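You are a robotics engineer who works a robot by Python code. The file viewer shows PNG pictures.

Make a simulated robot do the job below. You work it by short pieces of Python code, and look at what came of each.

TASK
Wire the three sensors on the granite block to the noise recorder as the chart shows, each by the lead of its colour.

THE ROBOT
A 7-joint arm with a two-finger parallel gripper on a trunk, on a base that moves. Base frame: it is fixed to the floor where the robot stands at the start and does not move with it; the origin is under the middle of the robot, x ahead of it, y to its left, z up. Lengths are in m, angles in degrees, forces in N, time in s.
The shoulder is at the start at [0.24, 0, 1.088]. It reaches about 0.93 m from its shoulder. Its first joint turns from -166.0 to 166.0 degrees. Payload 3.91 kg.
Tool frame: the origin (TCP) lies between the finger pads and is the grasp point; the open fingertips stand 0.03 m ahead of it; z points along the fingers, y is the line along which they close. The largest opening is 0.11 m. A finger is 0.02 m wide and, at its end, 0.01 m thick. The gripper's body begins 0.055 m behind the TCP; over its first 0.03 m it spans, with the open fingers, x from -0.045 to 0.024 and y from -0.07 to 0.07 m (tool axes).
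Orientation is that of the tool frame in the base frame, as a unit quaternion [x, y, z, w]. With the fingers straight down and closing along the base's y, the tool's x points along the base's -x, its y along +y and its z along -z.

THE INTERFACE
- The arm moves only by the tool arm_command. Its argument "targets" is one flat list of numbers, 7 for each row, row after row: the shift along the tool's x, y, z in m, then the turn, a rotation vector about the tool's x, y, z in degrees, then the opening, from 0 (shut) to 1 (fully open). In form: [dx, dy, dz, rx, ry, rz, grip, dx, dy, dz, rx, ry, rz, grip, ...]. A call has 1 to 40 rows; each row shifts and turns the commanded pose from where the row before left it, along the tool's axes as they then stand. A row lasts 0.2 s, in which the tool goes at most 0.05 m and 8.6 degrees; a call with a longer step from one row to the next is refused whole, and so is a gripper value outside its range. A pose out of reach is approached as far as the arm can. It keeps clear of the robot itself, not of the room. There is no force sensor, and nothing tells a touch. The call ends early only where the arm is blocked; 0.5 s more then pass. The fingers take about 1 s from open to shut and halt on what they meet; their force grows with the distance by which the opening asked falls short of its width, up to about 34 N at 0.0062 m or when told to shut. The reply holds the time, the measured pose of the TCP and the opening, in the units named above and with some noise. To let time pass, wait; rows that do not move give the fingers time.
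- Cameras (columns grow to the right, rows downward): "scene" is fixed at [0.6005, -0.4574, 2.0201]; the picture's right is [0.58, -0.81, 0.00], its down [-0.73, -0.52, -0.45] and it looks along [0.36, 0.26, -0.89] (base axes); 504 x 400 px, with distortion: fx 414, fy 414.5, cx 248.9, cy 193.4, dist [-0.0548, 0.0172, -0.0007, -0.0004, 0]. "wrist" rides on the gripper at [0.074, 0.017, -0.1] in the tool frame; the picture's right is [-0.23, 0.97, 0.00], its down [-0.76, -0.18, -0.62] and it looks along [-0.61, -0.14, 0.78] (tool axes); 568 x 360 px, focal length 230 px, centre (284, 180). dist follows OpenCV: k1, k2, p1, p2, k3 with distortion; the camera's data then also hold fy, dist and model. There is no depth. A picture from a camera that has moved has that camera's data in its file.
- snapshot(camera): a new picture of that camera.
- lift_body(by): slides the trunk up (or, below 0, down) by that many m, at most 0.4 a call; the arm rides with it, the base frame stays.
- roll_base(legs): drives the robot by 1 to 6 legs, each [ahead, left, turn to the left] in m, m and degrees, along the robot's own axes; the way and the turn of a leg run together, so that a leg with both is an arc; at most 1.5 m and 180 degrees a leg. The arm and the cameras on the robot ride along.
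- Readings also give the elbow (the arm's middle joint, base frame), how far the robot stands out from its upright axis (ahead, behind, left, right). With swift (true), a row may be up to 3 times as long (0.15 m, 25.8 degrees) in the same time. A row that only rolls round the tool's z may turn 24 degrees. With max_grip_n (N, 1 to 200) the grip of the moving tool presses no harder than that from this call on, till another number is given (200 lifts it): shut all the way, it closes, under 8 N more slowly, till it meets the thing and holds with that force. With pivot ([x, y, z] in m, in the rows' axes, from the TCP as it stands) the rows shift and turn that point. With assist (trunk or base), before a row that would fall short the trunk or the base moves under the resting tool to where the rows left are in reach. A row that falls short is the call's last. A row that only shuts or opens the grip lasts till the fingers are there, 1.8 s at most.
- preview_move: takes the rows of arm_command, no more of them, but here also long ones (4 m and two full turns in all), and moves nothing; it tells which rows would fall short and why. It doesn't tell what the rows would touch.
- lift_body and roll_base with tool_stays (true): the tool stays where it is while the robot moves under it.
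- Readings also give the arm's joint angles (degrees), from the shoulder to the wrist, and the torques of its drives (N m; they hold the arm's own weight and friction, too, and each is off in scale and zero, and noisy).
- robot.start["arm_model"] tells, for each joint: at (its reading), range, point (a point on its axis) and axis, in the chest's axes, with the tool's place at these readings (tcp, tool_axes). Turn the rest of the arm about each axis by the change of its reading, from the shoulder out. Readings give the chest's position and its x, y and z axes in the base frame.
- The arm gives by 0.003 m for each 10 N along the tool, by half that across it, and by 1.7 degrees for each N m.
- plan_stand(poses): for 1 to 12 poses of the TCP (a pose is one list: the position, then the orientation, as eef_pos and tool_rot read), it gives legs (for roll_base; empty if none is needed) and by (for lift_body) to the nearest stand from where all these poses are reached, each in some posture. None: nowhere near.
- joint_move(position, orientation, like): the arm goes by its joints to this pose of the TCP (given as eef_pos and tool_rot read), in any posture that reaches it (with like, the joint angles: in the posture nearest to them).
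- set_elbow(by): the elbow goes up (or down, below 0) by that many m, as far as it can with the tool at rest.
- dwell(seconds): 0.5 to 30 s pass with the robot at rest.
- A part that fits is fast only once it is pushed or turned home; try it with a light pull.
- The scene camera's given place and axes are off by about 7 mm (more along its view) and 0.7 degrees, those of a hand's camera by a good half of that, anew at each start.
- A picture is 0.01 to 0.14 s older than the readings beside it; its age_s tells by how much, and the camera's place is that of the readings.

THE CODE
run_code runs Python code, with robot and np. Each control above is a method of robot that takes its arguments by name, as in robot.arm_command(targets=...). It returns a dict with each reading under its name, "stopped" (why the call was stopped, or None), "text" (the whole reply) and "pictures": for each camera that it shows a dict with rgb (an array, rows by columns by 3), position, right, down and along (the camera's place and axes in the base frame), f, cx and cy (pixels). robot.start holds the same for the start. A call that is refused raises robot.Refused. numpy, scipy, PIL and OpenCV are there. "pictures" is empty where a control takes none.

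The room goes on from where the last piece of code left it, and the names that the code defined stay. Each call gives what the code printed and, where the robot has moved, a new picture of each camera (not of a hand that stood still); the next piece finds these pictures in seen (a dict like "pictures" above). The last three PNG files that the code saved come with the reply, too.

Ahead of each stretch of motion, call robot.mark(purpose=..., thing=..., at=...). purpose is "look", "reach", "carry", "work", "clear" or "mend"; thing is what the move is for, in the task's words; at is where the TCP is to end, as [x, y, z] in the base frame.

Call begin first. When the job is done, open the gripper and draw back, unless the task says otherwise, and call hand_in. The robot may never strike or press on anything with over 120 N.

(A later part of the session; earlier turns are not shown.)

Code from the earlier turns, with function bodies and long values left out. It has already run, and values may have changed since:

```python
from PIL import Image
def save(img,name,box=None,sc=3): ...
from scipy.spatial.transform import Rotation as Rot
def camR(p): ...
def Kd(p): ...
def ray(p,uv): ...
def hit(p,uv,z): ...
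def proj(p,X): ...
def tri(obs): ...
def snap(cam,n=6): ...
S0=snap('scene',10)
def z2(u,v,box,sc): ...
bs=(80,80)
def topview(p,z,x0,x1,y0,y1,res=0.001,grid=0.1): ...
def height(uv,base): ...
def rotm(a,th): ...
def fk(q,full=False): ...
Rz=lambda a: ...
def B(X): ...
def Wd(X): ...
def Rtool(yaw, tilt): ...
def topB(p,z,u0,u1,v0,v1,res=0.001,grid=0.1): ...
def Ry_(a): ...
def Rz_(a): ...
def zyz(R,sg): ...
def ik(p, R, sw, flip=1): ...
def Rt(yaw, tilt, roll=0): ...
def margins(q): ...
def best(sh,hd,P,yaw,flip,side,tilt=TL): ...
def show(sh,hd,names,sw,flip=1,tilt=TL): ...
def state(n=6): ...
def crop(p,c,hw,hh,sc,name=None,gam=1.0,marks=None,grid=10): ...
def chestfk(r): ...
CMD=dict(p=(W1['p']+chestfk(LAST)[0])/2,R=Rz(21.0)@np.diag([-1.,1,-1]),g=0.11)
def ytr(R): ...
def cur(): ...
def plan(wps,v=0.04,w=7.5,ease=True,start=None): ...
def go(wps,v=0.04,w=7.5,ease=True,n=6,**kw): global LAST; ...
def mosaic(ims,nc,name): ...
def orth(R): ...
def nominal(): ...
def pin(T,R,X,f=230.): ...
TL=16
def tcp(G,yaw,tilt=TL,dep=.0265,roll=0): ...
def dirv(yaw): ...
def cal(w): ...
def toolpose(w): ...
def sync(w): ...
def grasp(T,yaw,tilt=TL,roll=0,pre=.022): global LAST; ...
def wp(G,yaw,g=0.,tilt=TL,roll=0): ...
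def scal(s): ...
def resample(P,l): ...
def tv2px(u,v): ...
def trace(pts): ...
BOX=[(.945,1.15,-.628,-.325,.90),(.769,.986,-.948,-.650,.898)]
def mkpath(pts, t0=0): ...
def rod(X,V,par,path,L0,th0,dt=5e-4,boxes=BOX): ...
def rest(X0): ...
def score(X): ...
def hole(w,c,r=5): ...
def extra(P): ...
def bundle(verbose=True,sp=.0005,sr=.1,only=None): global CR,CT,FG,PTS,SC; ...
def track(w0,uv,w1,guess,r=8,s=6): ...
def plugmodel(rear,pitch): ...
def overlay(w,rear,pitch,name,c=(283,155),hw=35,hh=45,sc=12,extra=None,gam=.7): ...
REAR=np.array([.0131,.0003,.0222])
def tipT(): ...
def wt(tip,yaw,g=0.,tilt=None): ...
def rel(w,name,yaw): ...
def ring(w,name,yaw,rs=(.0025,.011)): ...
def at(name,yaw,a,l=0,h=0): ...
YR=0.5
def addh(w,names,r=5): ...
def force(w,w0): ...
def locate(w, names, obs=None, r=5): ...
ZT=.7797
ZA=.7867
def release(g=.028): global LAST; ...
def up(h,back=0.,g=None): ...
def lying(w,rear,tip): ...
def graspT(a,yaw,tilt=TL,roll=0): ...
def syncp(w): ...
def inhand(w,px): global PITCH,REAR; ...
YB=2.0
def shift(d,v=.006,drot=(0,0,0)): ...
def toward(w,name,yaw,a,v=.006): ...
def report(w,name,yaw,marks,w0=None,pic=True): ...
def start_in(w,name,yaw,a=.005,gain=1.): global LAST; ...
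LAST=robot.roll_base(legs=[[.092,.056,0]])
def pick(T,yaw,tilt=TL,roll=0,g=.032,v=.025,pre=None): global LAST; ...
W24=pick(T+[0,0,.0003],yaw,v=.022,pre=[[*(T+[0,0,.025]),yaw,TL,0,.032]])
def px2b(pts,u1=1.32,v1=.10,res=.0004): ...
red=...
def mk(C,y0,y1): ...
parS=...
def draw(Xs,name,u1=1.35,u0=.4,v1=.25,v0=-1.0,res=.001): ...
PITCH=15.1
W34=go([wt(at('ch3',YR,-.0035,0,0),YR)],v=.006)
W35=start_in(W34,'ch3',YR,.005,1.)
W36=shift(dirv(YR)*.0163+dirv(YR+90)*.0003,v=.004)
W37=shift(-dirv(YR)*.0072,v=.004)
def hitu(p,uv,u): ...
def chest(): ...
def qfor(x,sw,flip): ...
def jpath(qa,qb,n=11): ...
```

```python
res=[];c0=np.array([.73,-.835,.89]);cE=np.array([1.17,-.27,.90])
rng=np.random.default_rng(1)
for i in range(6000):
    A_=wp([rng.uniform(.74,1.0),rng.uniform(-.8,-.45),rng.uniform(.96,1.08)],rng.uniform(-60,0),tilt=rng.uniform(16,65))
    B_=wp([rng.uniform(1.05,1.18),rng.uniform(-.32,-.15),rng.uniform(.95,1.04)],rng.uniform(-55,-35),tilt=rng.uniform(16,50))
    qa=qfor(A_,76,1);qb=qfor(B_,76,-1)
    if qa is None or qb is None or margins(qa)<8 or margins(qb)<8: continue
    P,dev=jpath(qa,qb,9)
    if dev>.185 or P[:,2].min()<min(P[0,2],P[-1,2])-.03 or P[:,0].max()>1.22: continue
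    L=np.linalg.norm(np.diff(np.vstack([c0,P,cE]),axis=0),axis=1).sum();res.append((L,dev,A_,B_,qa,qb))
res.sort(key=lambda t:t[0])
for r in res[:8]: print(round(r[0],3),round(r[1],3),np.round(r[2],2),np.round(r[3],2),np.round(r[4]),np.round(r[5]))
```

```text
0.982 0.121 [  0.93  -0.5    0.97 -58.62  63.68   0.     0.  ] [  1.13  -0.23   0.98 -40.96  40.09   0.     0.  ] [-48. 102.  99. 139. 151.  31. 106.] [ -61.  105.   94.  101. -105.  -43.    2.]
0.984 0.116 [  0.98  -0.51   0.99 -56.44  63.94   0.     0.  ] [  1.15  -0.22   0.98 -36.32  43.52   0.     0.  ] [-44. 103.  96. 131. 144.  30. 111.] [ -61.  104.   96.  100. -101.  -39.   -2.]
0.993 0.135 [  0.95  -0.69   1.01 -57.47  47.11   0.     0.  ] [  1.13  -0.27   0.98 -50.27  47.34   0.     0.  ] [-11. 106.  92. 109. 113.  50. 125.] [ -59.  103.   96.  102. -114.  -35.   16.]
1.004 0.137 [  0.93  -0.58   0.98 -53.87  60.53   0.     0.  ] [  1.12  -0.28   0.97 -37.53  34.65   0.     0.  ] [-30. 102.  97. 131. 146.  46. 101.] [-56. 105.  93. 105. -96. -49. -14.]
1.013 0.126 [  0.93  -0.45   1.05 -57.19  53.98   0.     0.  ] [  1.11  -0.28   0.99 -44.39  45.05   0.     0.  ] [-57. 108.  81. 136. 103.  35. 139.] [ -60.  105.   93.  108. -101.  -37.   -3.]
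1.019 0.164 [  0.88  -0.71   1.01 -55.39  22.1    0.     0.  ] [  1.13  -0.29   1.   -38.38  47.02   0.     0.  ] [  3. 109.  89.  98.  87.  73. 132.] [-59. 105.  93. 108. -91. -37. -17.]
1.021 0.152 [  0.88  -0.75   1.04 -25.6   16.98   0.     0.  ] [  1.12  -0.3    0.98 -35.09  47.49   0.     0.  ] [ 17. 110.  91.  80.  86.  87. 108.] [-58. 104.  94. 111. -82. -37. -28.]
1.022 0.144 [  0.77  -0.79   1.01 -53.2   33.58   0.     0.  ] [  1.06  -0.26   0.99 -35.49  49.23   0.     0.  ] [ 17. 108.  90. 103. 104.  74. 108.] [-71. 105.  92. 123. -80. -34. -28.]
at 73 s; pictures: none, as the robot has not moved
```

```python
A_=wp([.86,-.72,.995],-35,.032,tilt=27);B_=wp([1.125,-.255,.955],-45,.032,tilt=42)
qa=qfor(A_,76,1);qb=qfor(B_,76,-1);P,dev=jpath(qa,qb);print(np.round(qa),np.round(qb),dev,P.round(2).tolist())
assert dev<.195
robot.mark(purpose='clear',thing='yellow lead',at=list(map(float,Wd(up(.035)[:3]))))
release();sync(W37)
robot.mark(purpose='reach',thing='red lead',at=list(map(float,Wd(tcp([1.234,-.335,ZA],-55)))))
W38=go([up(.035,.003),wp([.735,-.82,.94],-7,.032,tilt=18),A_],v=.04)
try:
    LAST=robot.joint_move(position=list(map(float,Wd(B_[:3]))),orientation=list(map(float,Rot.from_matrix(Rt(*B_[3:6])).as_quat())),like=list(map(float,qb)))
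    print(LAST['text']);W39=state();CMD.update(p=Wd(B_[:3]),R=Rt(*B_[3:6]));print(B(toolpose(W39)[0]),ytr(toolpose(W39)[1]),B_)
    save(W39['rgb'][::-1,::-1],'a.png',None,2.5)
except robot.Refused as e: print('refused',e)
```

```text
[  7. 109.  88. 102.  97.  81. 103.] [ -63.  104.   95.  105. -107.  -40.    6.] 0.183863627136022 [[0.85, -0.71, 1.02], [0.83, -0.69, 1.0], [0.82, -0.68, 1.01], [0.83, -0.68, 1.05], [0.88, -0.67, 1.1], [0.96, -0.64, 1.13], [1.05, -0.58, 1.14], [1.12, -0.5, 1.12], [1.16, -0.4, 1.07], [1.16, -0.31, 1.02], [1.11, -0.24, 0.97]]
opened 0.0277
rows 10 stopped None | at [ 0.8481 -0.7138  1.019 ] [-35.2  27.3  -0.3] err mm [-2.  -0.7  0.4] g 0.0318 
  q [  7.1 108.   87.1 102.8  98.5  82.1 102.4] elbow [ 0.8676 -0.3106  1.1968] tau [-0.11 17.01 -8.11 -2.87  0.32 -0.3   0.06]
time: 81.5
eef_pos: [1.1242, 0.18, 0.9753]
tool_rot: [0.19, 0.913, -0.074, 0.353]
grip_width: 0.0318
joint angles: [-63.2, 100.9, 92.6, 105.2, -103.3, -42.6, 4.9]
joint torques: [0.08, 16.45, -8.96, -2.28, -0.14, 0.48, 0.2]
elbow: [0.6484, 0.3266, 1.1518]
trunk travel left (down, up): [-0.6, 0.082]
robot x, y, heading: [0.3546, -0.1078, 21.0]
stands out: [0.859, 0.34, 0.373, 0.34]
chest position: [0.4865, -0.0577, 1.0873]
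chest axes: [[0.9327, 0.3605, 0.0], [-0.3605, 0.9327, 0.0001], [0.0, -0.0001, 1.0]]
[ 1.1126 -0.2428  0.9756] (np.float64(-44.89969459200156), np.float64(42.2524321163422), np.float64(-0.08086205938759072)) [np.float64(1.1124616100847209), np.float64(-0.2424616100847209), np.float64(0.9746933378751509), -45, 42, 0, 0.032]
at 81 s; pictures: scene, wrist, a.png
```

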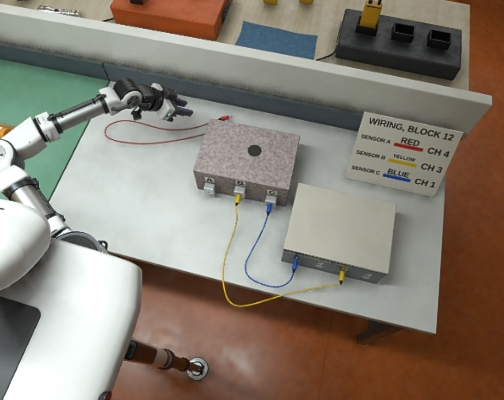

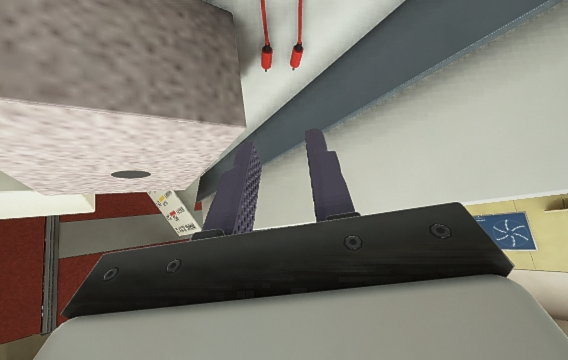

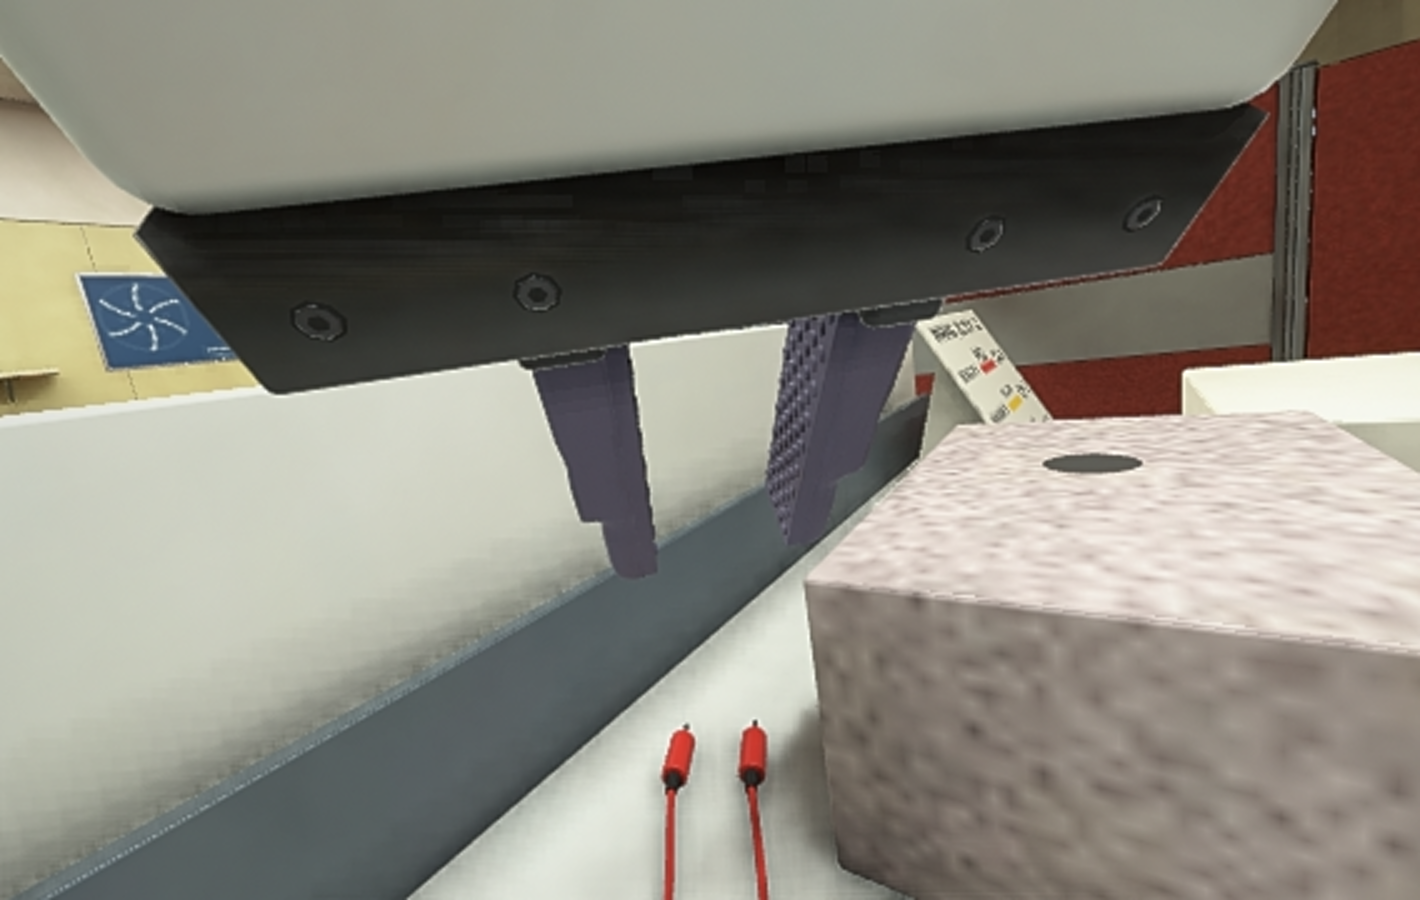

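```python
crop(W39,(282,55),30,25,16,'a.png')
c=cal(W39);fl=lambda x,y:(567-((x+.5)/2.5-.5),359-((y+.5)/2.5-.5))
print('block back-left bottom',B(hit(c,fl(839,862),ZT)),'top',B(hit(c,fl(805,583),.8997)),'back-right top',B(hit(c,fl(959,424),.8997)))
print(B(tri([(c,fl(805,583)),(SC,z2(784,229,bs,6))])[0]))
print('wall foot',B(hit(c,fl(410,897),ZT)),B(hit(c,fl(700,645),ZT)),B(hit(c,fl(900,478),ZT)))
print('upstand top',[hitu(c,fl(*p),1.299) for p in[(40,897),(500,632),(760,490)]])
print('upstand back',[hitu(c,fl(*p),u) for p in[(25,895),(500,625)] for u in(1.31,1.32)])
print('partition top',[hitu(c,fl(*p),u) for p in[(0,431),(240,392),(700,335)] for u in(1.30,1.32,1.34)])
Image.fromarray(topB(c,ZA,1.1,1.32,-.45,-.2,.00025,.02)).save('b.png')
```

```text
a.png origin 252 30 scale 16
block back-left bottom [ 1.14   -0.325   0.7797] top [ 1.1461 -0.3368  0.8997] back-right top [ 1.1597 -0.6744  0.8997]
[ 1.1392 -0.3231  0.9071]
wall foot [ 1.3004 -0.2229  0.7797] [ 1.3031 -0.448   0.7797] [ 1.2981 -0.9211  0.7797]
upstand top [array([ 1.299 , -0.1336,  0.8705]), array([ 1.299 , -0.2914,  0.8729]), array([ 1.299 , -0.5549,  0.8703])]
upstand back [array([ 1.31  , -0.1309,  0.8681]), array([ 1.32  , -0.1304,  0.8632]), array([ 1.31  , -0.2986,  0.8711]), array([ 1.32  , -0.3044,  0.8663])]
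partition top [array([ 1.3   , -0.1577,  1.0051]), array([ 1.32  , -0.1589,  1.0056]), array([ 1.34 , -0.16 ,  1.006]), array([ 1.3   , -0.2149,  1.0078]), array([ 1.32  , -0.2204,  1.0084]), array([ 1.34 , -0.226,  1.009]), array([ 1.3   , -0.5017,  1.0081]), array([ 1.32  , -0.5293,  1.0088]), array([ 1.34  , -0.5568,  1.0094])]
at 81 s; pictures: a.png, b.png
```

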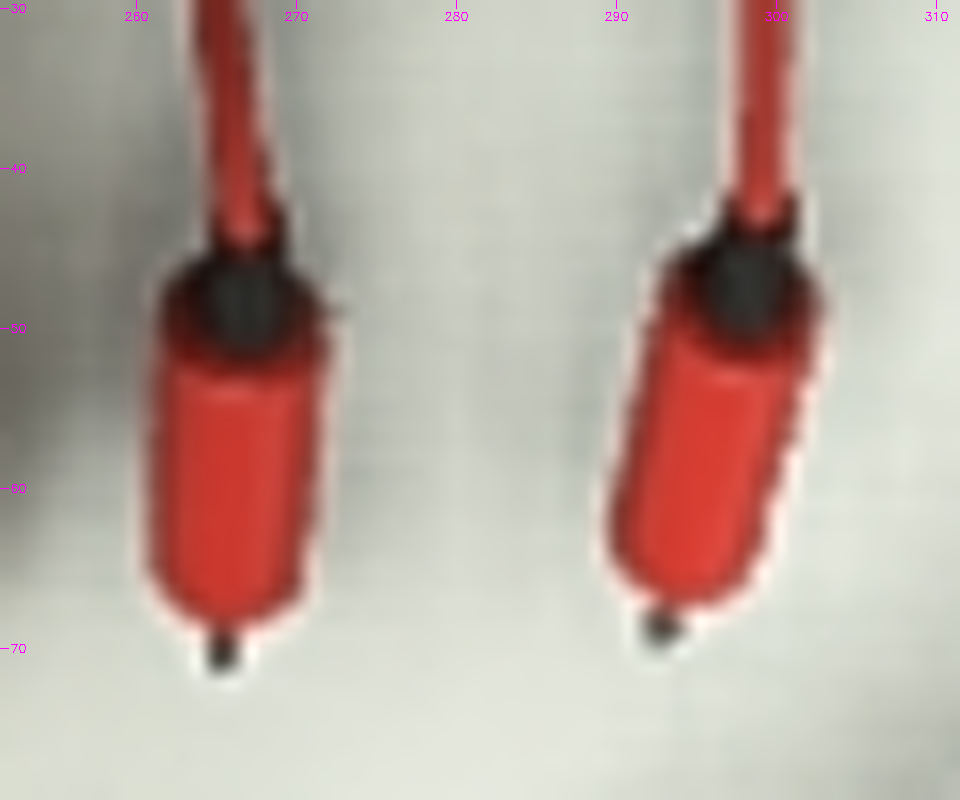

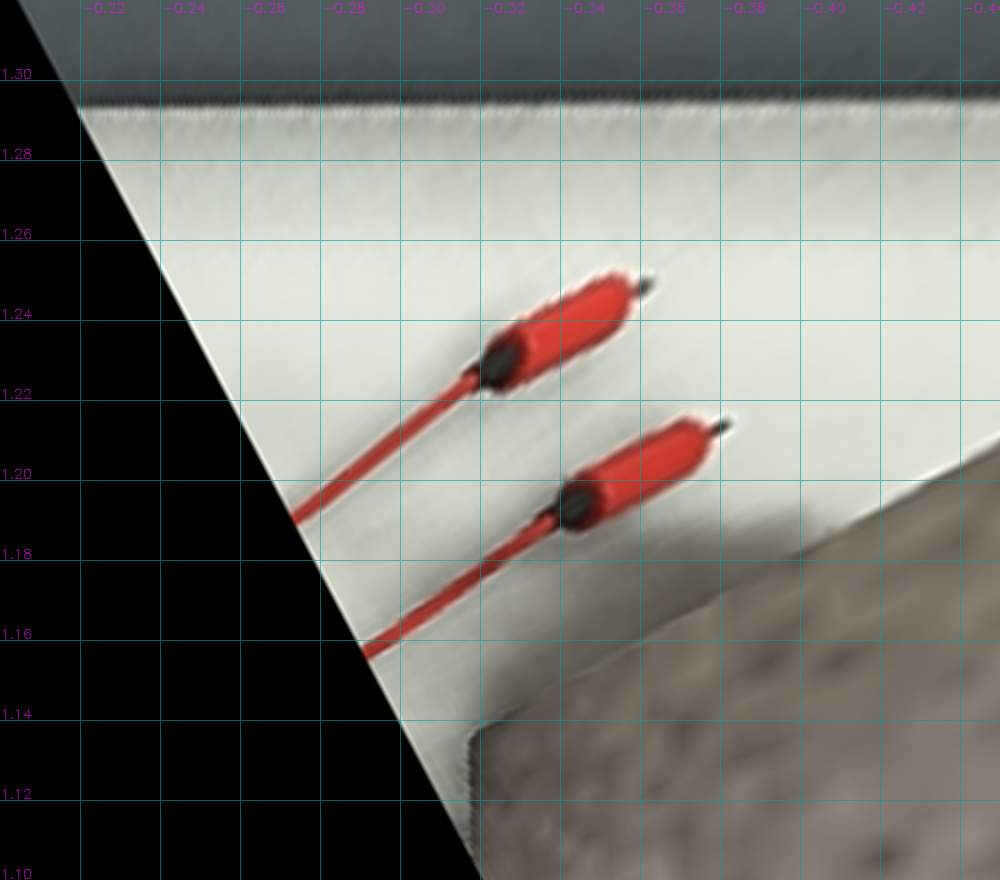

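```python
aN,yN=lying(W39,(266.7,49.2),(265.4,71.5));aF,yF=lying(W39,(297.8,48.3),(292.6,70.0))
import inspect
def rod(X,V,par,path,L0,th0,dt=5e-4,boxes=BOX,ball=None):
    EI,mp,mu,dm,phi=[np.array(p)[:,None,None] for p in par];nb,n,_=X.shape
    m=np.full((nb,n,1),.019*L0[2]);m[:,-1:]=mp*.75;m[:,-2:-1]+=mp*.25
    r=np.full((1,n),.002);r[0,-1]=.007;r[0,-2]=.006
    ts=np.array([p[0] for p in path]);Gs=np.array([p[1] for p in path]);Ds=np.array([p[2] for p in path]);tt=np.arange(0,ts[-1],dt)
    Gi=np.stack([np.interp(tt,ts,Gs[:,k]) for k in range(3)],1);Di=np.stack([np.interp(tt,ts,Ds[:,k]) for k in range(3)],1)
    kb=EI/L0[2]*np.ones((1,n-2,1))
    if ball is not None: kb[:,ball]*=0
    L=L0[None,:,None];cs=np.cos(phi[...,0]*th0);sn=np.sin(phi[...,0]*th0)
    def rz(a,s): 
        o=a.copy();o[...,0]=cs*a[...,0]-s*sn*a[...,1];o[...,1]=s*sn*a[...,0]+cs*a[...,1];return o
    dot=lambda a,b:np.einsum('ijk,ijk->ij',a,b)[...,None]
    for G,D in zip(Gi,Di):
        X[:,0]=G;X[:,1]=G-L0[0]*D
        E=X[:,1:]-X[:,:-1];l=np.sqrt(dot(E,E));t=E/l;dV=V[:,1:]-V[:,:-1]
        f=(150*(l-L)+.05*dot(dV,t))*t
        tv=t+dm*dV/l
        c=np.zeros_like(t);dd=(tv[:,1:]-rz(tv[:,:-1],1))*kb;c[:,1:]+=dd;c[:,:-1]-=rz(dd,-1)
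        f+=(c-dot(c,t)*t)/l
        F=np.zeros_like(X);F[:,:-1]+=f;F[:,1:]-=f
        V+=dt*(F/m-3*V);V[...,2]-=9.81*dt
        du=X[...,0]-.663;dz=ZT-X[...,2]
        a=np.maximum(.006-du,0);b=np.maximum(.006-dz,0);h=np.hypot(a,b)+1e-9;pen=(r+.006-h)*(dz<.03)
        N=np.zeros_like(X);N[...,0]=-a/h;N[...,2]=b/h
        for (u0,u1,v0,v1,zt) in boxes:
            qx=X[...,0]-np.clip(X[...,0],u0+.004,u1-.004);qy=X[...,1]-np.clip(X[...,1],v0+.004,v1-.004);qz=np.maximum(X[...,2]-zt+.004,0);hh=np.sqrt(qx*qx+qy*qy+qz*qz)+1e-9;pp=np.maximum(r+.006-hh,0)
            V+=(np.stack([qx,qy,qz],2)*(pp/hh*.04/dt)[...,None])
        vn=dot(V,N)[...,0];J=np.where(pen>0,np.maximum(pen*.05/dt-vn,0),0)
        V+=J[...,None]*N;vt=V-dot(V,N)*N;s=np.sqrt(dot(vt,vt))[...,0]+1e-12
        V-=vt*np.minimum(1,mu[...,0]*J/s)[...,None];V[:,:2]=0
        X+=dt*V
    return X,V
BOX[:]=[(.941,1.141,-.628,-.324,.907),(.769,.986,-.948,-.650,.898),(1.299,1.4,-1.2,.3,1.0)]
red[0,:2]=(aF-.01*dirv(yF))[:2];red[-1,:2]=(aN-.01*dirv(yN))[:2]
Cr,Lr=resample(red,.022);XF=mk(Cr,yF,yN);XN=XF[::-1].copy()
def run(X0,y0,ball,mid):
    L,th=rest(X0);g=X0[0]
    p=mkpath([(0,g,y0),(.2,g,y0),(.4,g+[-.003,.01,.04],y0)]+mid+[(.5,[.875,-.372,.83],2),(.6,[.902,-.378,.83],2),(.5,[.902,-.378,.83],2)])
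    return rod(np.repeat(X0[None],6,0),np.zeros((6,len(X0),3)),parS,p,L,th,ball=ball)[0]
mid=[(.8,[1.17,-.24,.90],-50),(1.0,[1.0,-.22,.90],-25),(.9,[.87,-.30,.87],-5)]
RF=run(XF,yF,0,mid);RN=run(XN,yN,-1,mid)
draw([(XF[None],(255,0,0)),(RF,(0,150,0)),(RN,(0,0,200))],'a.png',u0=.6,v0=-.7,v1=.2,res=.0007)
for R_ in(RF,RN): print(R_[:,-1].round(3).tolist(),[round(np.degrees(np.arctan2(*(x[-1]-x[-2])[1::-1]))) for x in R_])
```

```text
rear [ 1.194  -0.3446  0.7867] len 0.0422 yaw -61.6
rear [ 1.2296 -0.326   0.7867] len 0.0415 yaw -62.0
[[1.201, -0.357, 0.787], [1.203, -0.356, 0.787], [1.203, -0.356, 0.787], [1.205, -0.355, 0.787], [1.201, -0.357, 0.787], [1.202, -0.357, 0.787]] [-47, -55, -50, -50, -52, -49]
[[1.236, -0.339, 0.787], [1.236, -0.339, 0.787], [1.236, -0.339, 0.787], [1.236, -0.339, 0.787], [1.236, -0.339, 0.787], [1.236, -0.339, 0.787]] [-62, -62, -62, -62, -62, -62]
at 81 s; pictures: a.png
```

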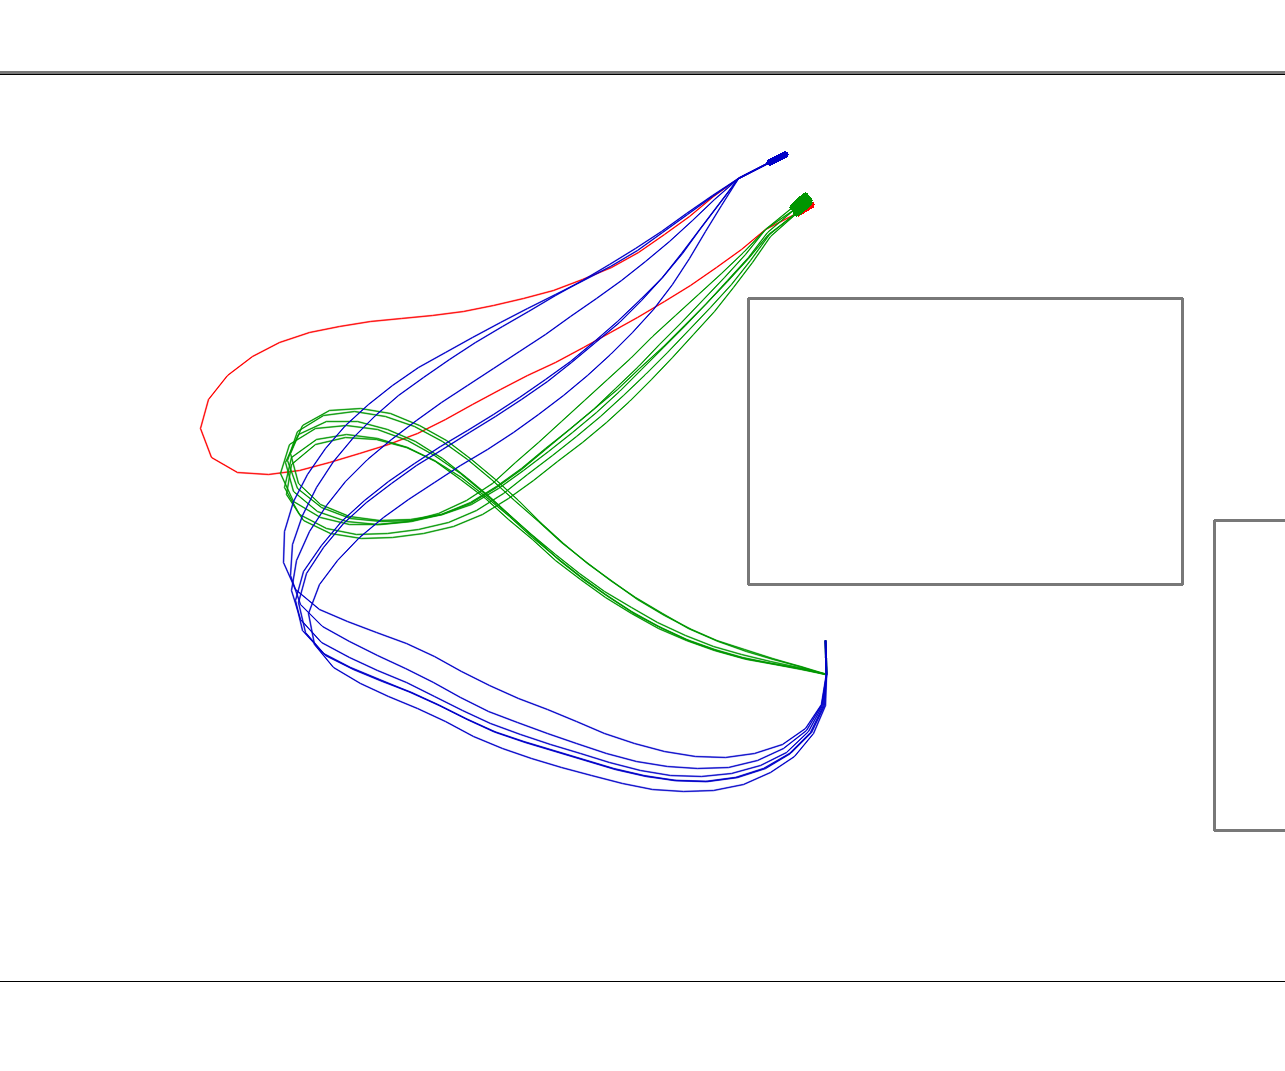

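```python
def corners(x,w=.059):
    R=Rt(*x[3:6]);P=[[a,b*ww,z] for a in(-.045,.024) for b in(-1,1) for z,ww in[(-.055,.054)]+[(zz,w) for zz in np.arange(-.075,-.13,-.005)]]
    P+=[[a,b*(x[6]/2+t),z] for a in(-.01,.01) for b in(-1,1) for z,t in[(.03,.01),(0,.018),(-.055,.022)]]+[[.074+a,.019+b,-.1+c] for a in(-.018,.022) for b in(-.018,.018) for c in(-.022,.015)]
    return np.array(x[:3])+B(np.array(P)@R.T)
OBST=dict(block=(.941,1.141,-.628,-.322,.908),rec=(.768,.986,-.948,-.650,.899),upst=(1.299,1.32,-1.2,.3,.872),part=(1.335,1.4,-1.2,.3,1.02))
def clear(Q,w=.059):
    out={}
    for k,(u0,u1,v0,v1,zt) in OBST.items():
        m=1
        for x in Q:
            P=corners(x,w);P=np.vstack([P,(P[:24]+P[24:48])/2])
            d=np.stack([np.maximum(u0-P[:,0],P[:,0]-u1),np.maximum(v0-P[:,1],P[:,1]-v1),P[:,2]-zt],1);s=np.where(d.max(1)>0,np.linalg.norm(np.maximum(d,0),axis=1),d.max(1));m=min(m,s.min())
        out[k]=round(m*1e3,1)
    return out
T=graspT(aF,yF);print(T,clear([[*T,yF,TL,0,.032]]),clear([[*T,yF,TL,0,.032]],.07))
ws=[wp([1.19,-.30,.905],-55,.032,tilt=27),[*(T+[-.002,.003,.065]),yF,17,0,.032],[*(T+[0,0,.028]),yF,TL,0,.032]]
print(clear(plan(ws,v=.01)[3]))
syncp(W39)
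W40=go(ws,v=.035)
crop(W40,(255,120),80,65,7,'a.png',gam=.9)
S1=snap('scene');save(S1['rgb'],'b.png',(150,60,270,160),9)
```

```text
[ 1.2326 -0.3317  0.8118] {'block': np.float64(17.3), 'rec': np.float64(339.6), 'upst': np.float64(7.6), 'part': np.float64(39.7)} {'block': np.float64(6.3), 'rec': np.float64(329.6), 'upst': np.float64(7.6), 'part': np.float64(30.0)}
{'block': np.float64(18.6), 'rec': np.float64(340.5), 'upst': np.float64(31.9), 'part': np.float64(39.7)}
rows 8 stopped None | at [ 1.234  -0.3304  0.8379] [-62.   16.1  -0.2] err mm [ 1.4  1.2 -1.9] g 0.0318 
  q [ -21.4   91.6  102.4   51.5 -108.4  -68.    34.9] elbow [ 0.8794 -0.1367  1.0839] tau [-0.75 23.69 -6.32 -1.58 -0.16  0.1   0.1 ]
a.png origin 175 55 scale 7
at 84 s; pictures: scene, wrist, a.png, b.png
```

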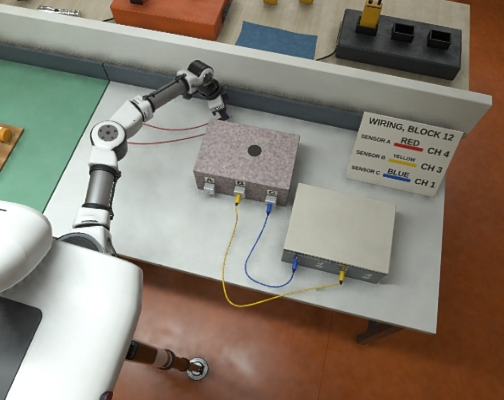

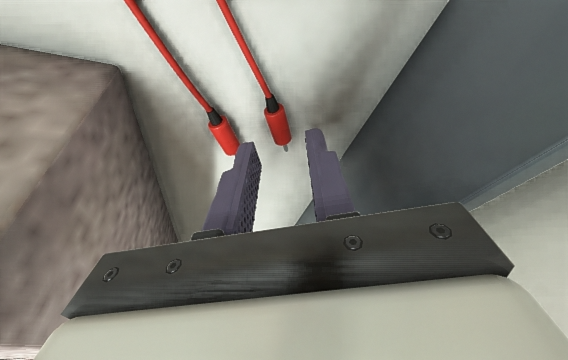

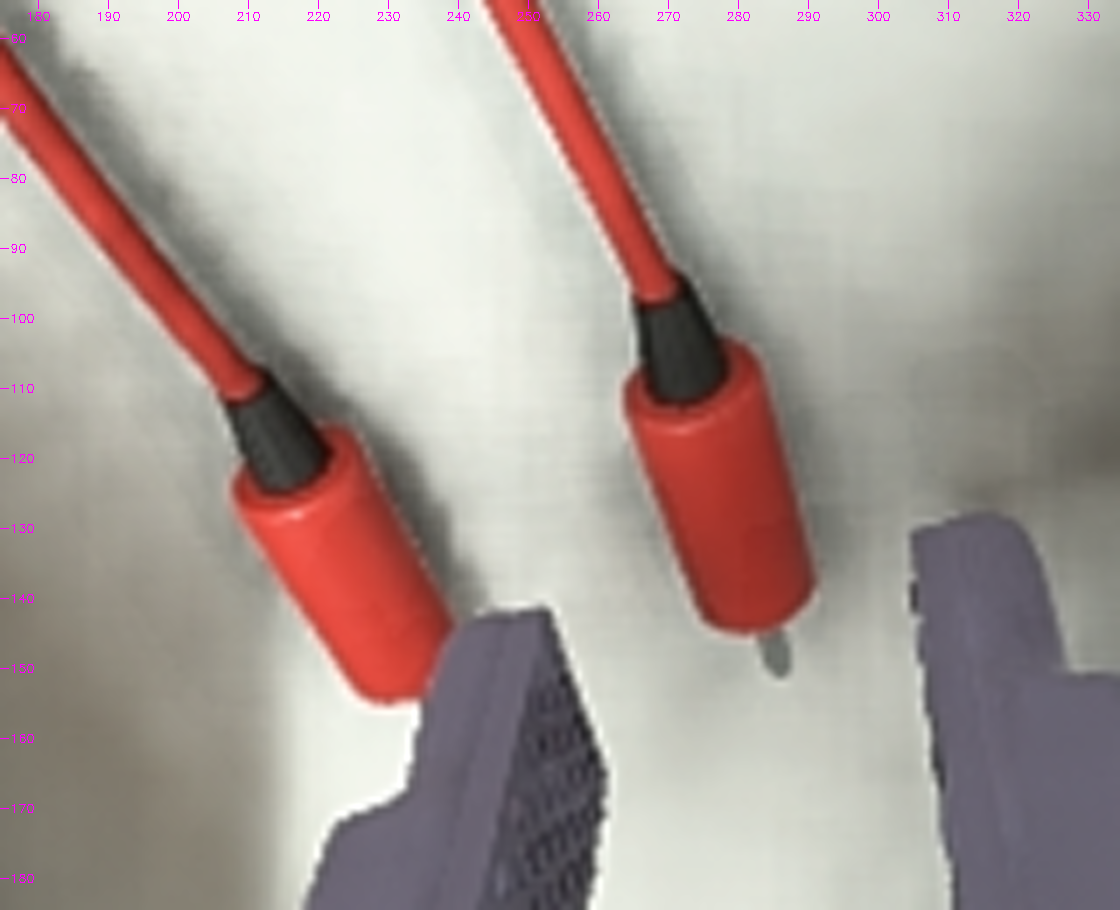

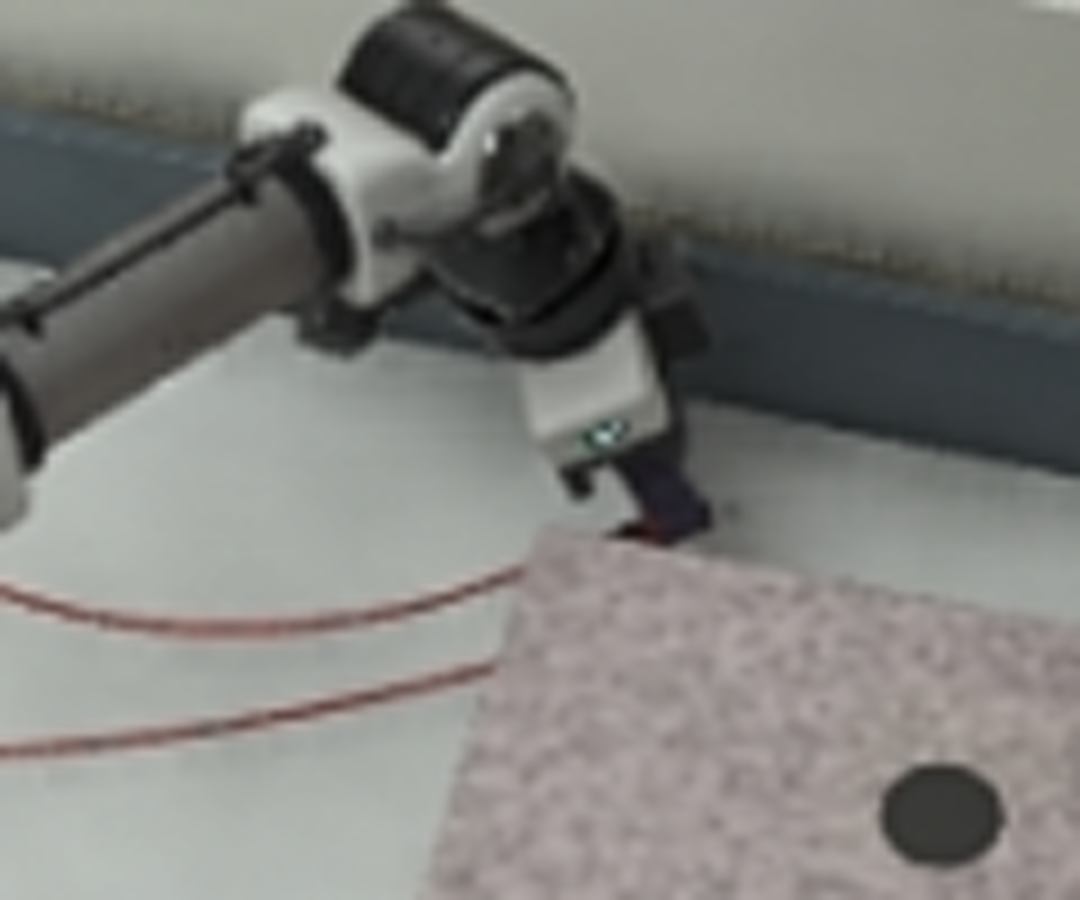

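```python
a,yaw=lying(W40,(273.3,108.8),(286.2,151.3));T=graspT(a,yaw);print(T,clear([[*T,yaw,TL,0,.032]]))
print('N rear',B(hit(cal(W40),(216.6,122.0),ZA)),'block corner',B(hit(cal(W40),(117,66),ZT)))
syncp(W40)
W41=pick(T,yaw,v=.014,g=.03)
overlay(W41,REAR,PITCH,'a.png',c=(283,150),hh=40)
mosaic([crop(w,(287,172),10,10,20,grid=5,gam=.8) for w in(W24,W41)]+[crop(w,(275,131),13,13,15,grid=5,gam=.6) for w in(W24,W41)],2,'b.png')
```

```text
rear [ 1.2299 -0.3251  0.7867] len 0.0418 yaw -62.2
[ 1.2329 -0.3307  0.8118] {'block': np.float64(18.2), 'rec': np.float64(340.6), 'upst': np.float64(7.3), 'part': np.float64(39.4)}
N rear [ 1.1945 -0.3445  0.7867] block corner [ 1.1379 -0.322   0.7797]
None g 0.0123 at [ 1.2324 -0.3317  0.8121] [-62.4  16.   -0.1] cmd [ 1.2329 -0.3307  0.8118] tau [-0.15 22.9  -6.26 -1.37 -0.26  0.05  0.14]
at 86 s; pictures: scene, wrist, a.png, b.png
```

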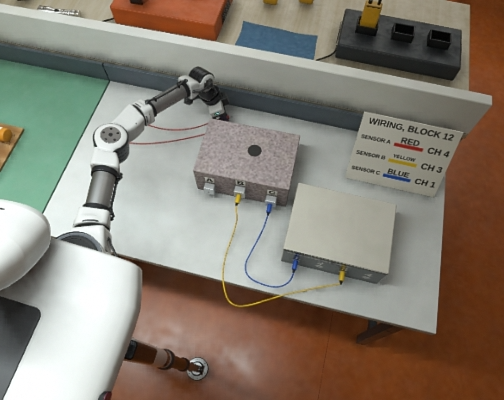

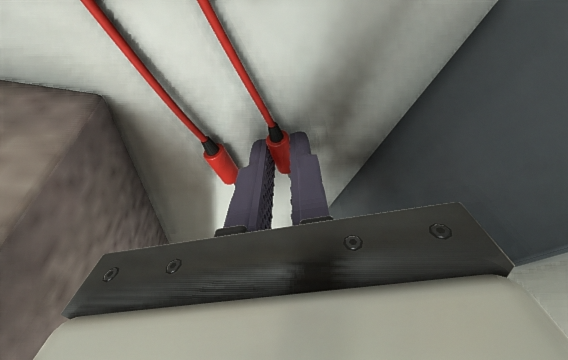

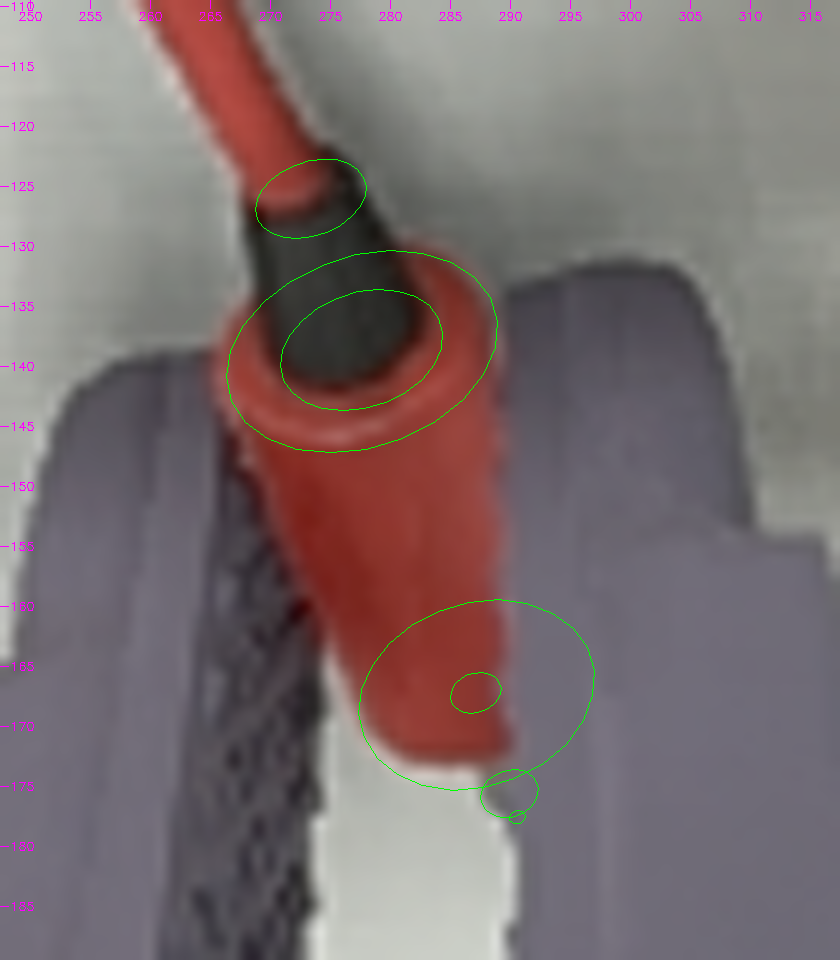

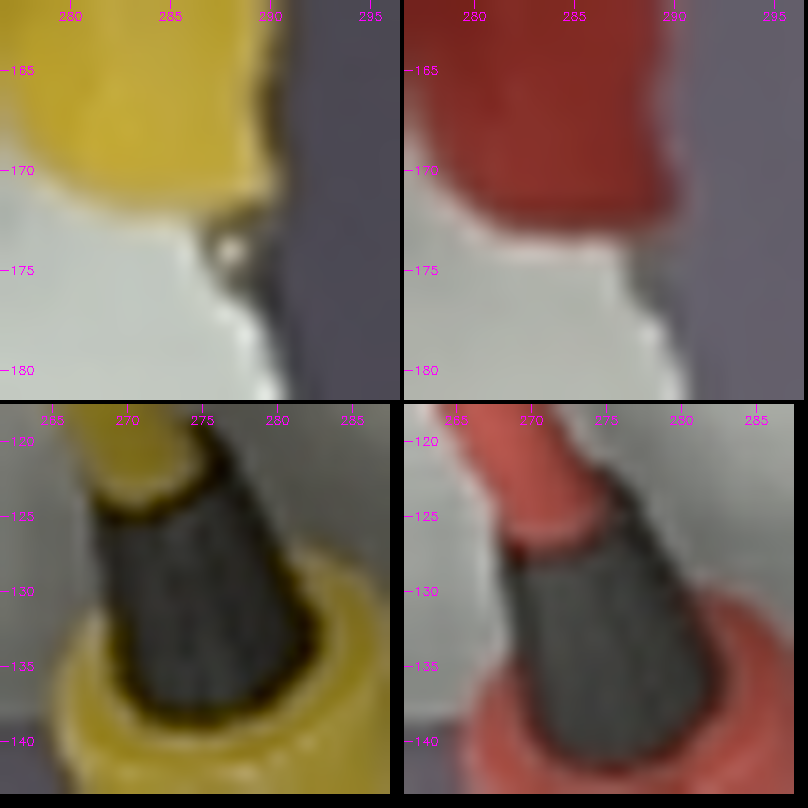

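```python
inhand(W41,(277.0,137.0));print(pin(CT,CR,tipT()))
syncp(W41)
ws=[wp([1.231,-.328,.84],-61),wp([1.17,-.24,.89],-50),wp([1.02,-.225,.89],-28,tilt=13),wp([.895,-.265,.875],-8,tilt=8),wt(at('sA',YB,-.019,.04,.018),0,tilt=13),wt(at('sA',YB,-.015,.006,.001),YB)]
Q=plan(ws,v=.01,w=3)[3];print(clear(Q),min(margins(qfor(x,70,-1)) for x in Q),max(qfor(x,70,-1)[3] for x in Q))
robot.mark(purpose='carry',thing='red lead',at=list(map(float,Wd(wt(at('sA',YB,.014),YB)[:3]))))
W42=go(ws,v=.04)
locate(W42,['sA'],r=4);print(rel(W42,'sA',YB))
overlay(W42,REAR,PITCH,'a.png',c=(280,170),extra=ring(W42,'sA',YB))
S1=snap('scene');Image.fromarray(topB(scal(S1),ZT+.003,0.6,1.32,-0.8,0.2,0.0008,.05)).save('b.png')
```

```text
REAR [0.0127 0.0002 0.0228] PITCH 16.042383273718542
[290.6038 177.4384]
{'block': np.float64(17.3), 'rec': np.float64(216.5), 'upst': np.float64(13.1), 'part': np.float64(40.0)} 5.441833710764087 141.5581662892359
rows 16 stopped None | at [ 0.864  -0.3732  0.8579] [ 1.8 15.7  0.1] err mm [-1.1  1.   1.4] g 0.0123 
  q [ -40.5  104.6  102.1  139.9  -74.3  -74.6 -104.7] elbow [ 0.8192 -0.0331  1.1706] tau [-0.48 11.81 -6.98 -0.75  0.16 -0.14  0.16]
locate ['sA'] cost 0.1 [-0.1  0.1 -0.2]
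[-15.9713   7.492    2.6245]
at 89 s; pictures: scene, wrist, a.png, b.png
```

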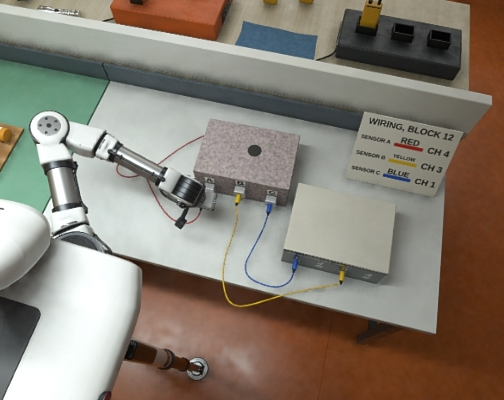

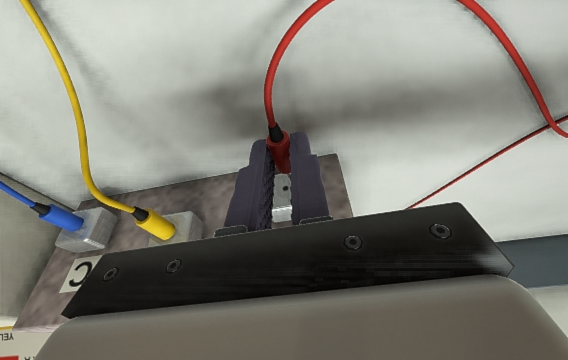

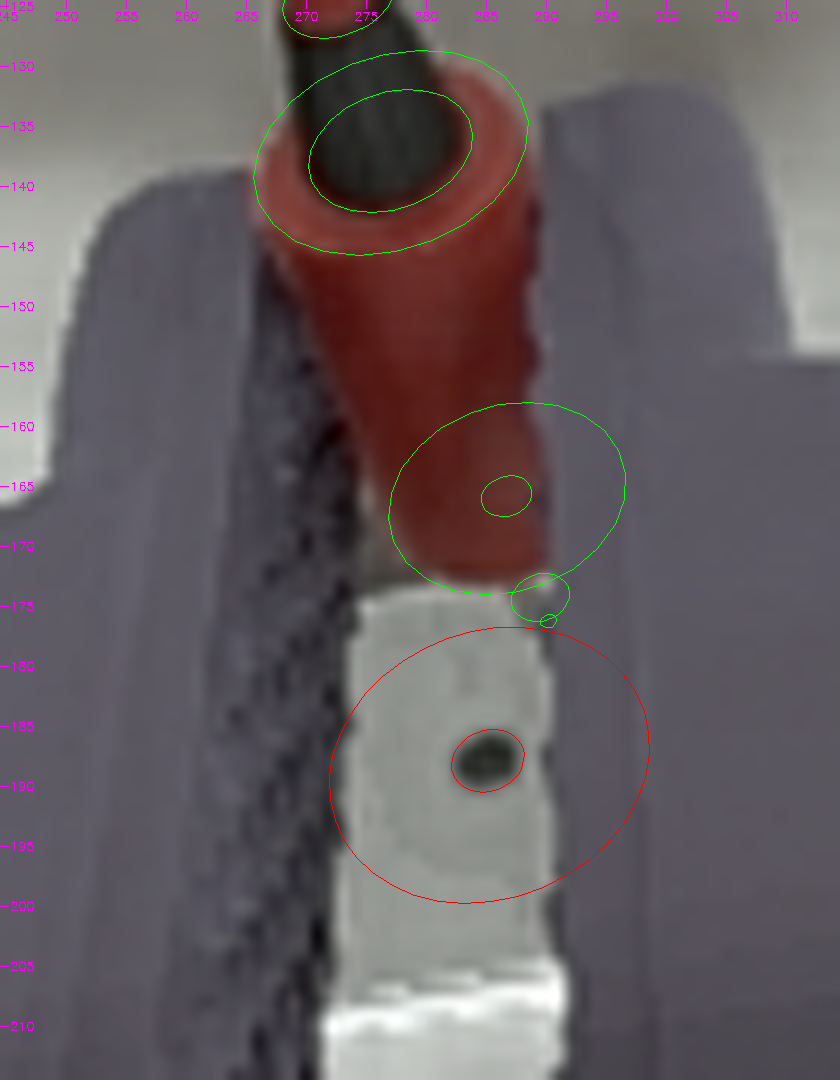

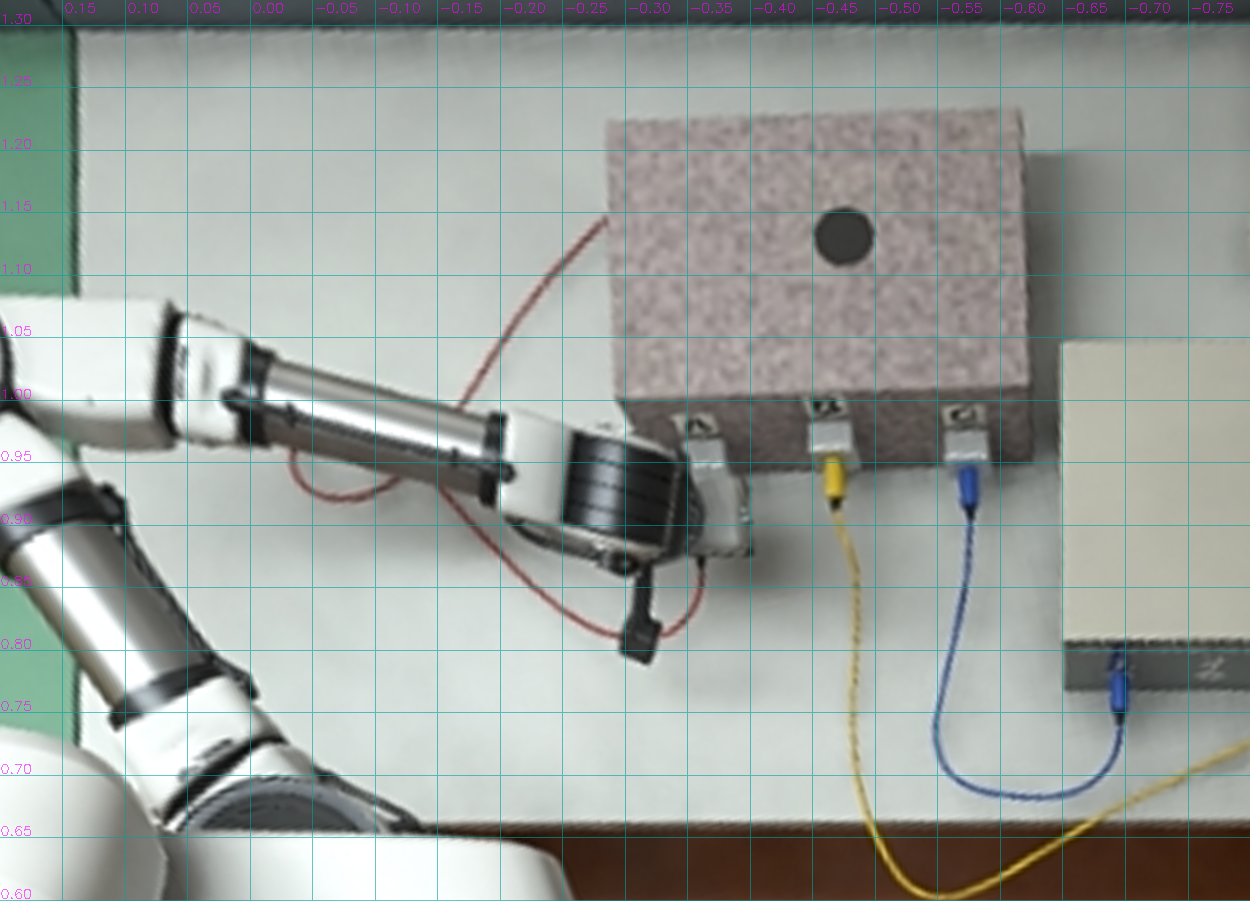

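```python
def mkmarks(w,specs):
    c=cal(w);out=[]
    for X in specs:
        uv=proj(c,Wd(X))[0];out.append((w,uv,Wd(X)))
    return out
def tracked(w,marks):
    w['tp']=toolpose(w);O=[]
    for i,(w0,uv,X) in enumerate(marks):
        g=proj(cal(w),X)[0]
        try: t,s=track(w0,uv,w,g,r=8,s=4)
        except Exception as e: print('lost',i);continue
        print('mark',i,np.round(g,1),np.round(t,1),round(float(s),2))
        if s>.8: PTS['m%d'%i]=X;O.append(('m%d'%i,np.array(t)))
    return O
MK=mkmarks(W42,[at('sB',YB,-.030),at('sC',YB,-.030),B(hit(cal(W42),(337,153),ZT))]);print([np.round(m[1],1) for m in MK],B(MK[2][2]))
sync(W42)
W43=go([wt(at('sA',YB,-.0035,0,0),YB)],v=.006)
locate(W43,[],obs=tracked(W43,MK));print(rel(W43,'sA',YB),ytr(W43['tp'][1]))
overlay(W43,REAR,PITCH,'a.png',c=(285,160),hh=40,extra=ring(W43,'sA',YB),gam=.6)
```

```text
[array([140.7, 214.3]), array([ 42.4, 209. ]), array([337., 153.])] [ 0.9427 -0.327   0.7797]
rows 4 stopped None | at [ 0.8765 -0.3791  0.8548] [ 1.9 16.2  0.2] err mm [-0.3  0.7 -0.7] g 0.0123 
  q [ -38.8  103.9  102.6  137.4  -73.8  -74.7 -103.9] elbow [ 0.829  -0.0361  1.1648] tau [-0.39 12.6  -6.43 -1.4   0.23 -0.22  0.19]
mark 0 [137.  208.2] [137.5 207.9] 0.9
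mark 1 [ 31.9 203.5] [ 32.  203.2] 0.95
mark 2 [345.5 144.4] [346.  143.7] 0.97
locate ['m0', 'm1', 'm2'] cost 1.0 [ 0.5 -0.4  0.1]
[-3.3607 -1.0221  0.0366] (np.float64(1.8379288368603173), np.float64(16.29595103964199), np.float64(0.16942969302304012))
at 90 s; pictures: scene, wrist, a.png
```

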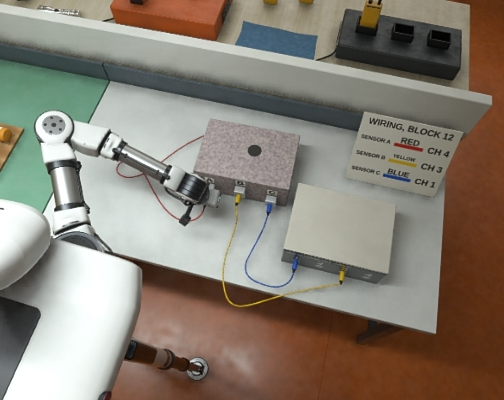

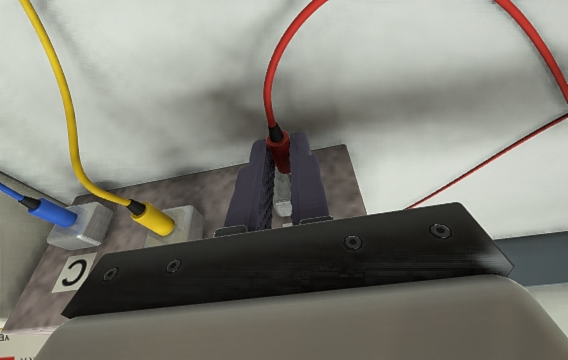

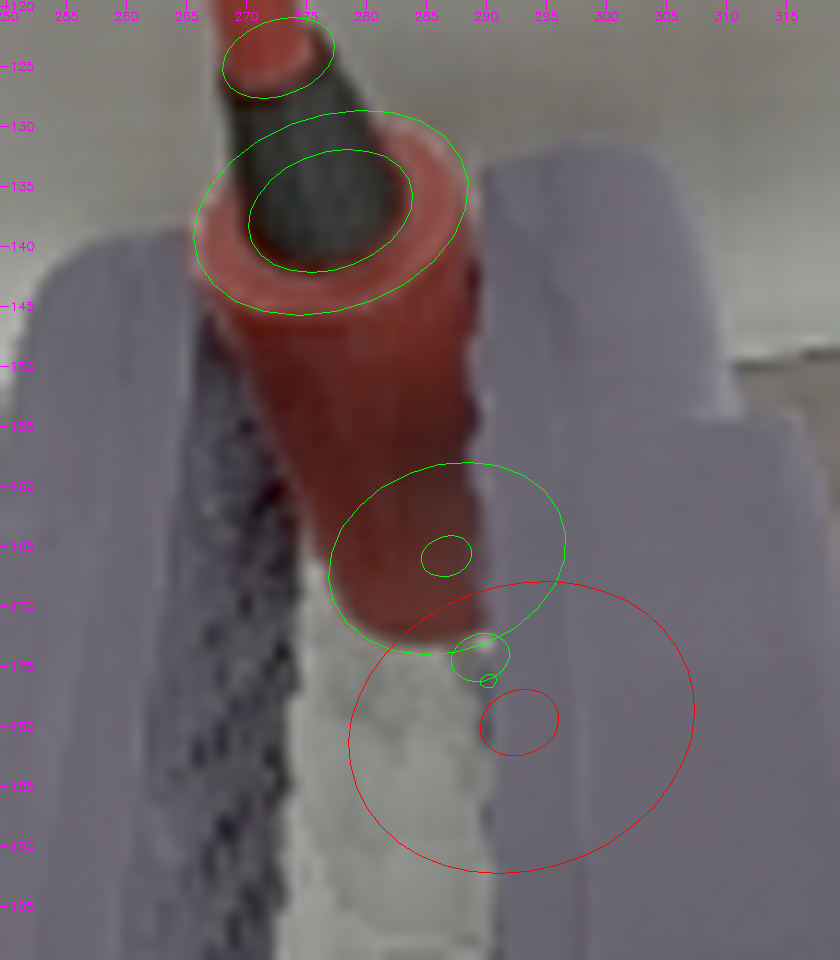

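```python
robot.mark(purpose='work',thing='red lead into sensor A',at=list(map(float,Wd(wt(at('sA',YB,.014),YB)[:3]))))
W44=start_in(W43,'sA',YB,.005,.9)
locate(W44,[],obs=tracked(W44,MK));print(rel(W44,'sA',YB),ytr(W44['tp'][1]),force(W44,W43))
overlay(W44,REAR,PITCH,'a.png',c=(285,160),hh=40,extra=ring(W44,'sA',YB),gam=.6)
```

```text
None
mark 0 [127.1 203. ] [127.6 203.1] 0.87
mark 1 [ 19.8 199.1] [ 20.4 199. ] 0.92
mark 2 [345.1 139.1] [345.  138.6] 0.93
locate ['m0', 'm1', 'm2'] cost 1.5 [-0.1 -0.1  0.2]
[ 4.0699 -0.187  -0.2257] (np.float64(1.7727811239299909), np.float64(16.148070555961958), np.float64(0.19102119041618795)) [ 1.2 -0.5  3. ]
at 91 s; pictures: scene, wrist, a.png
```

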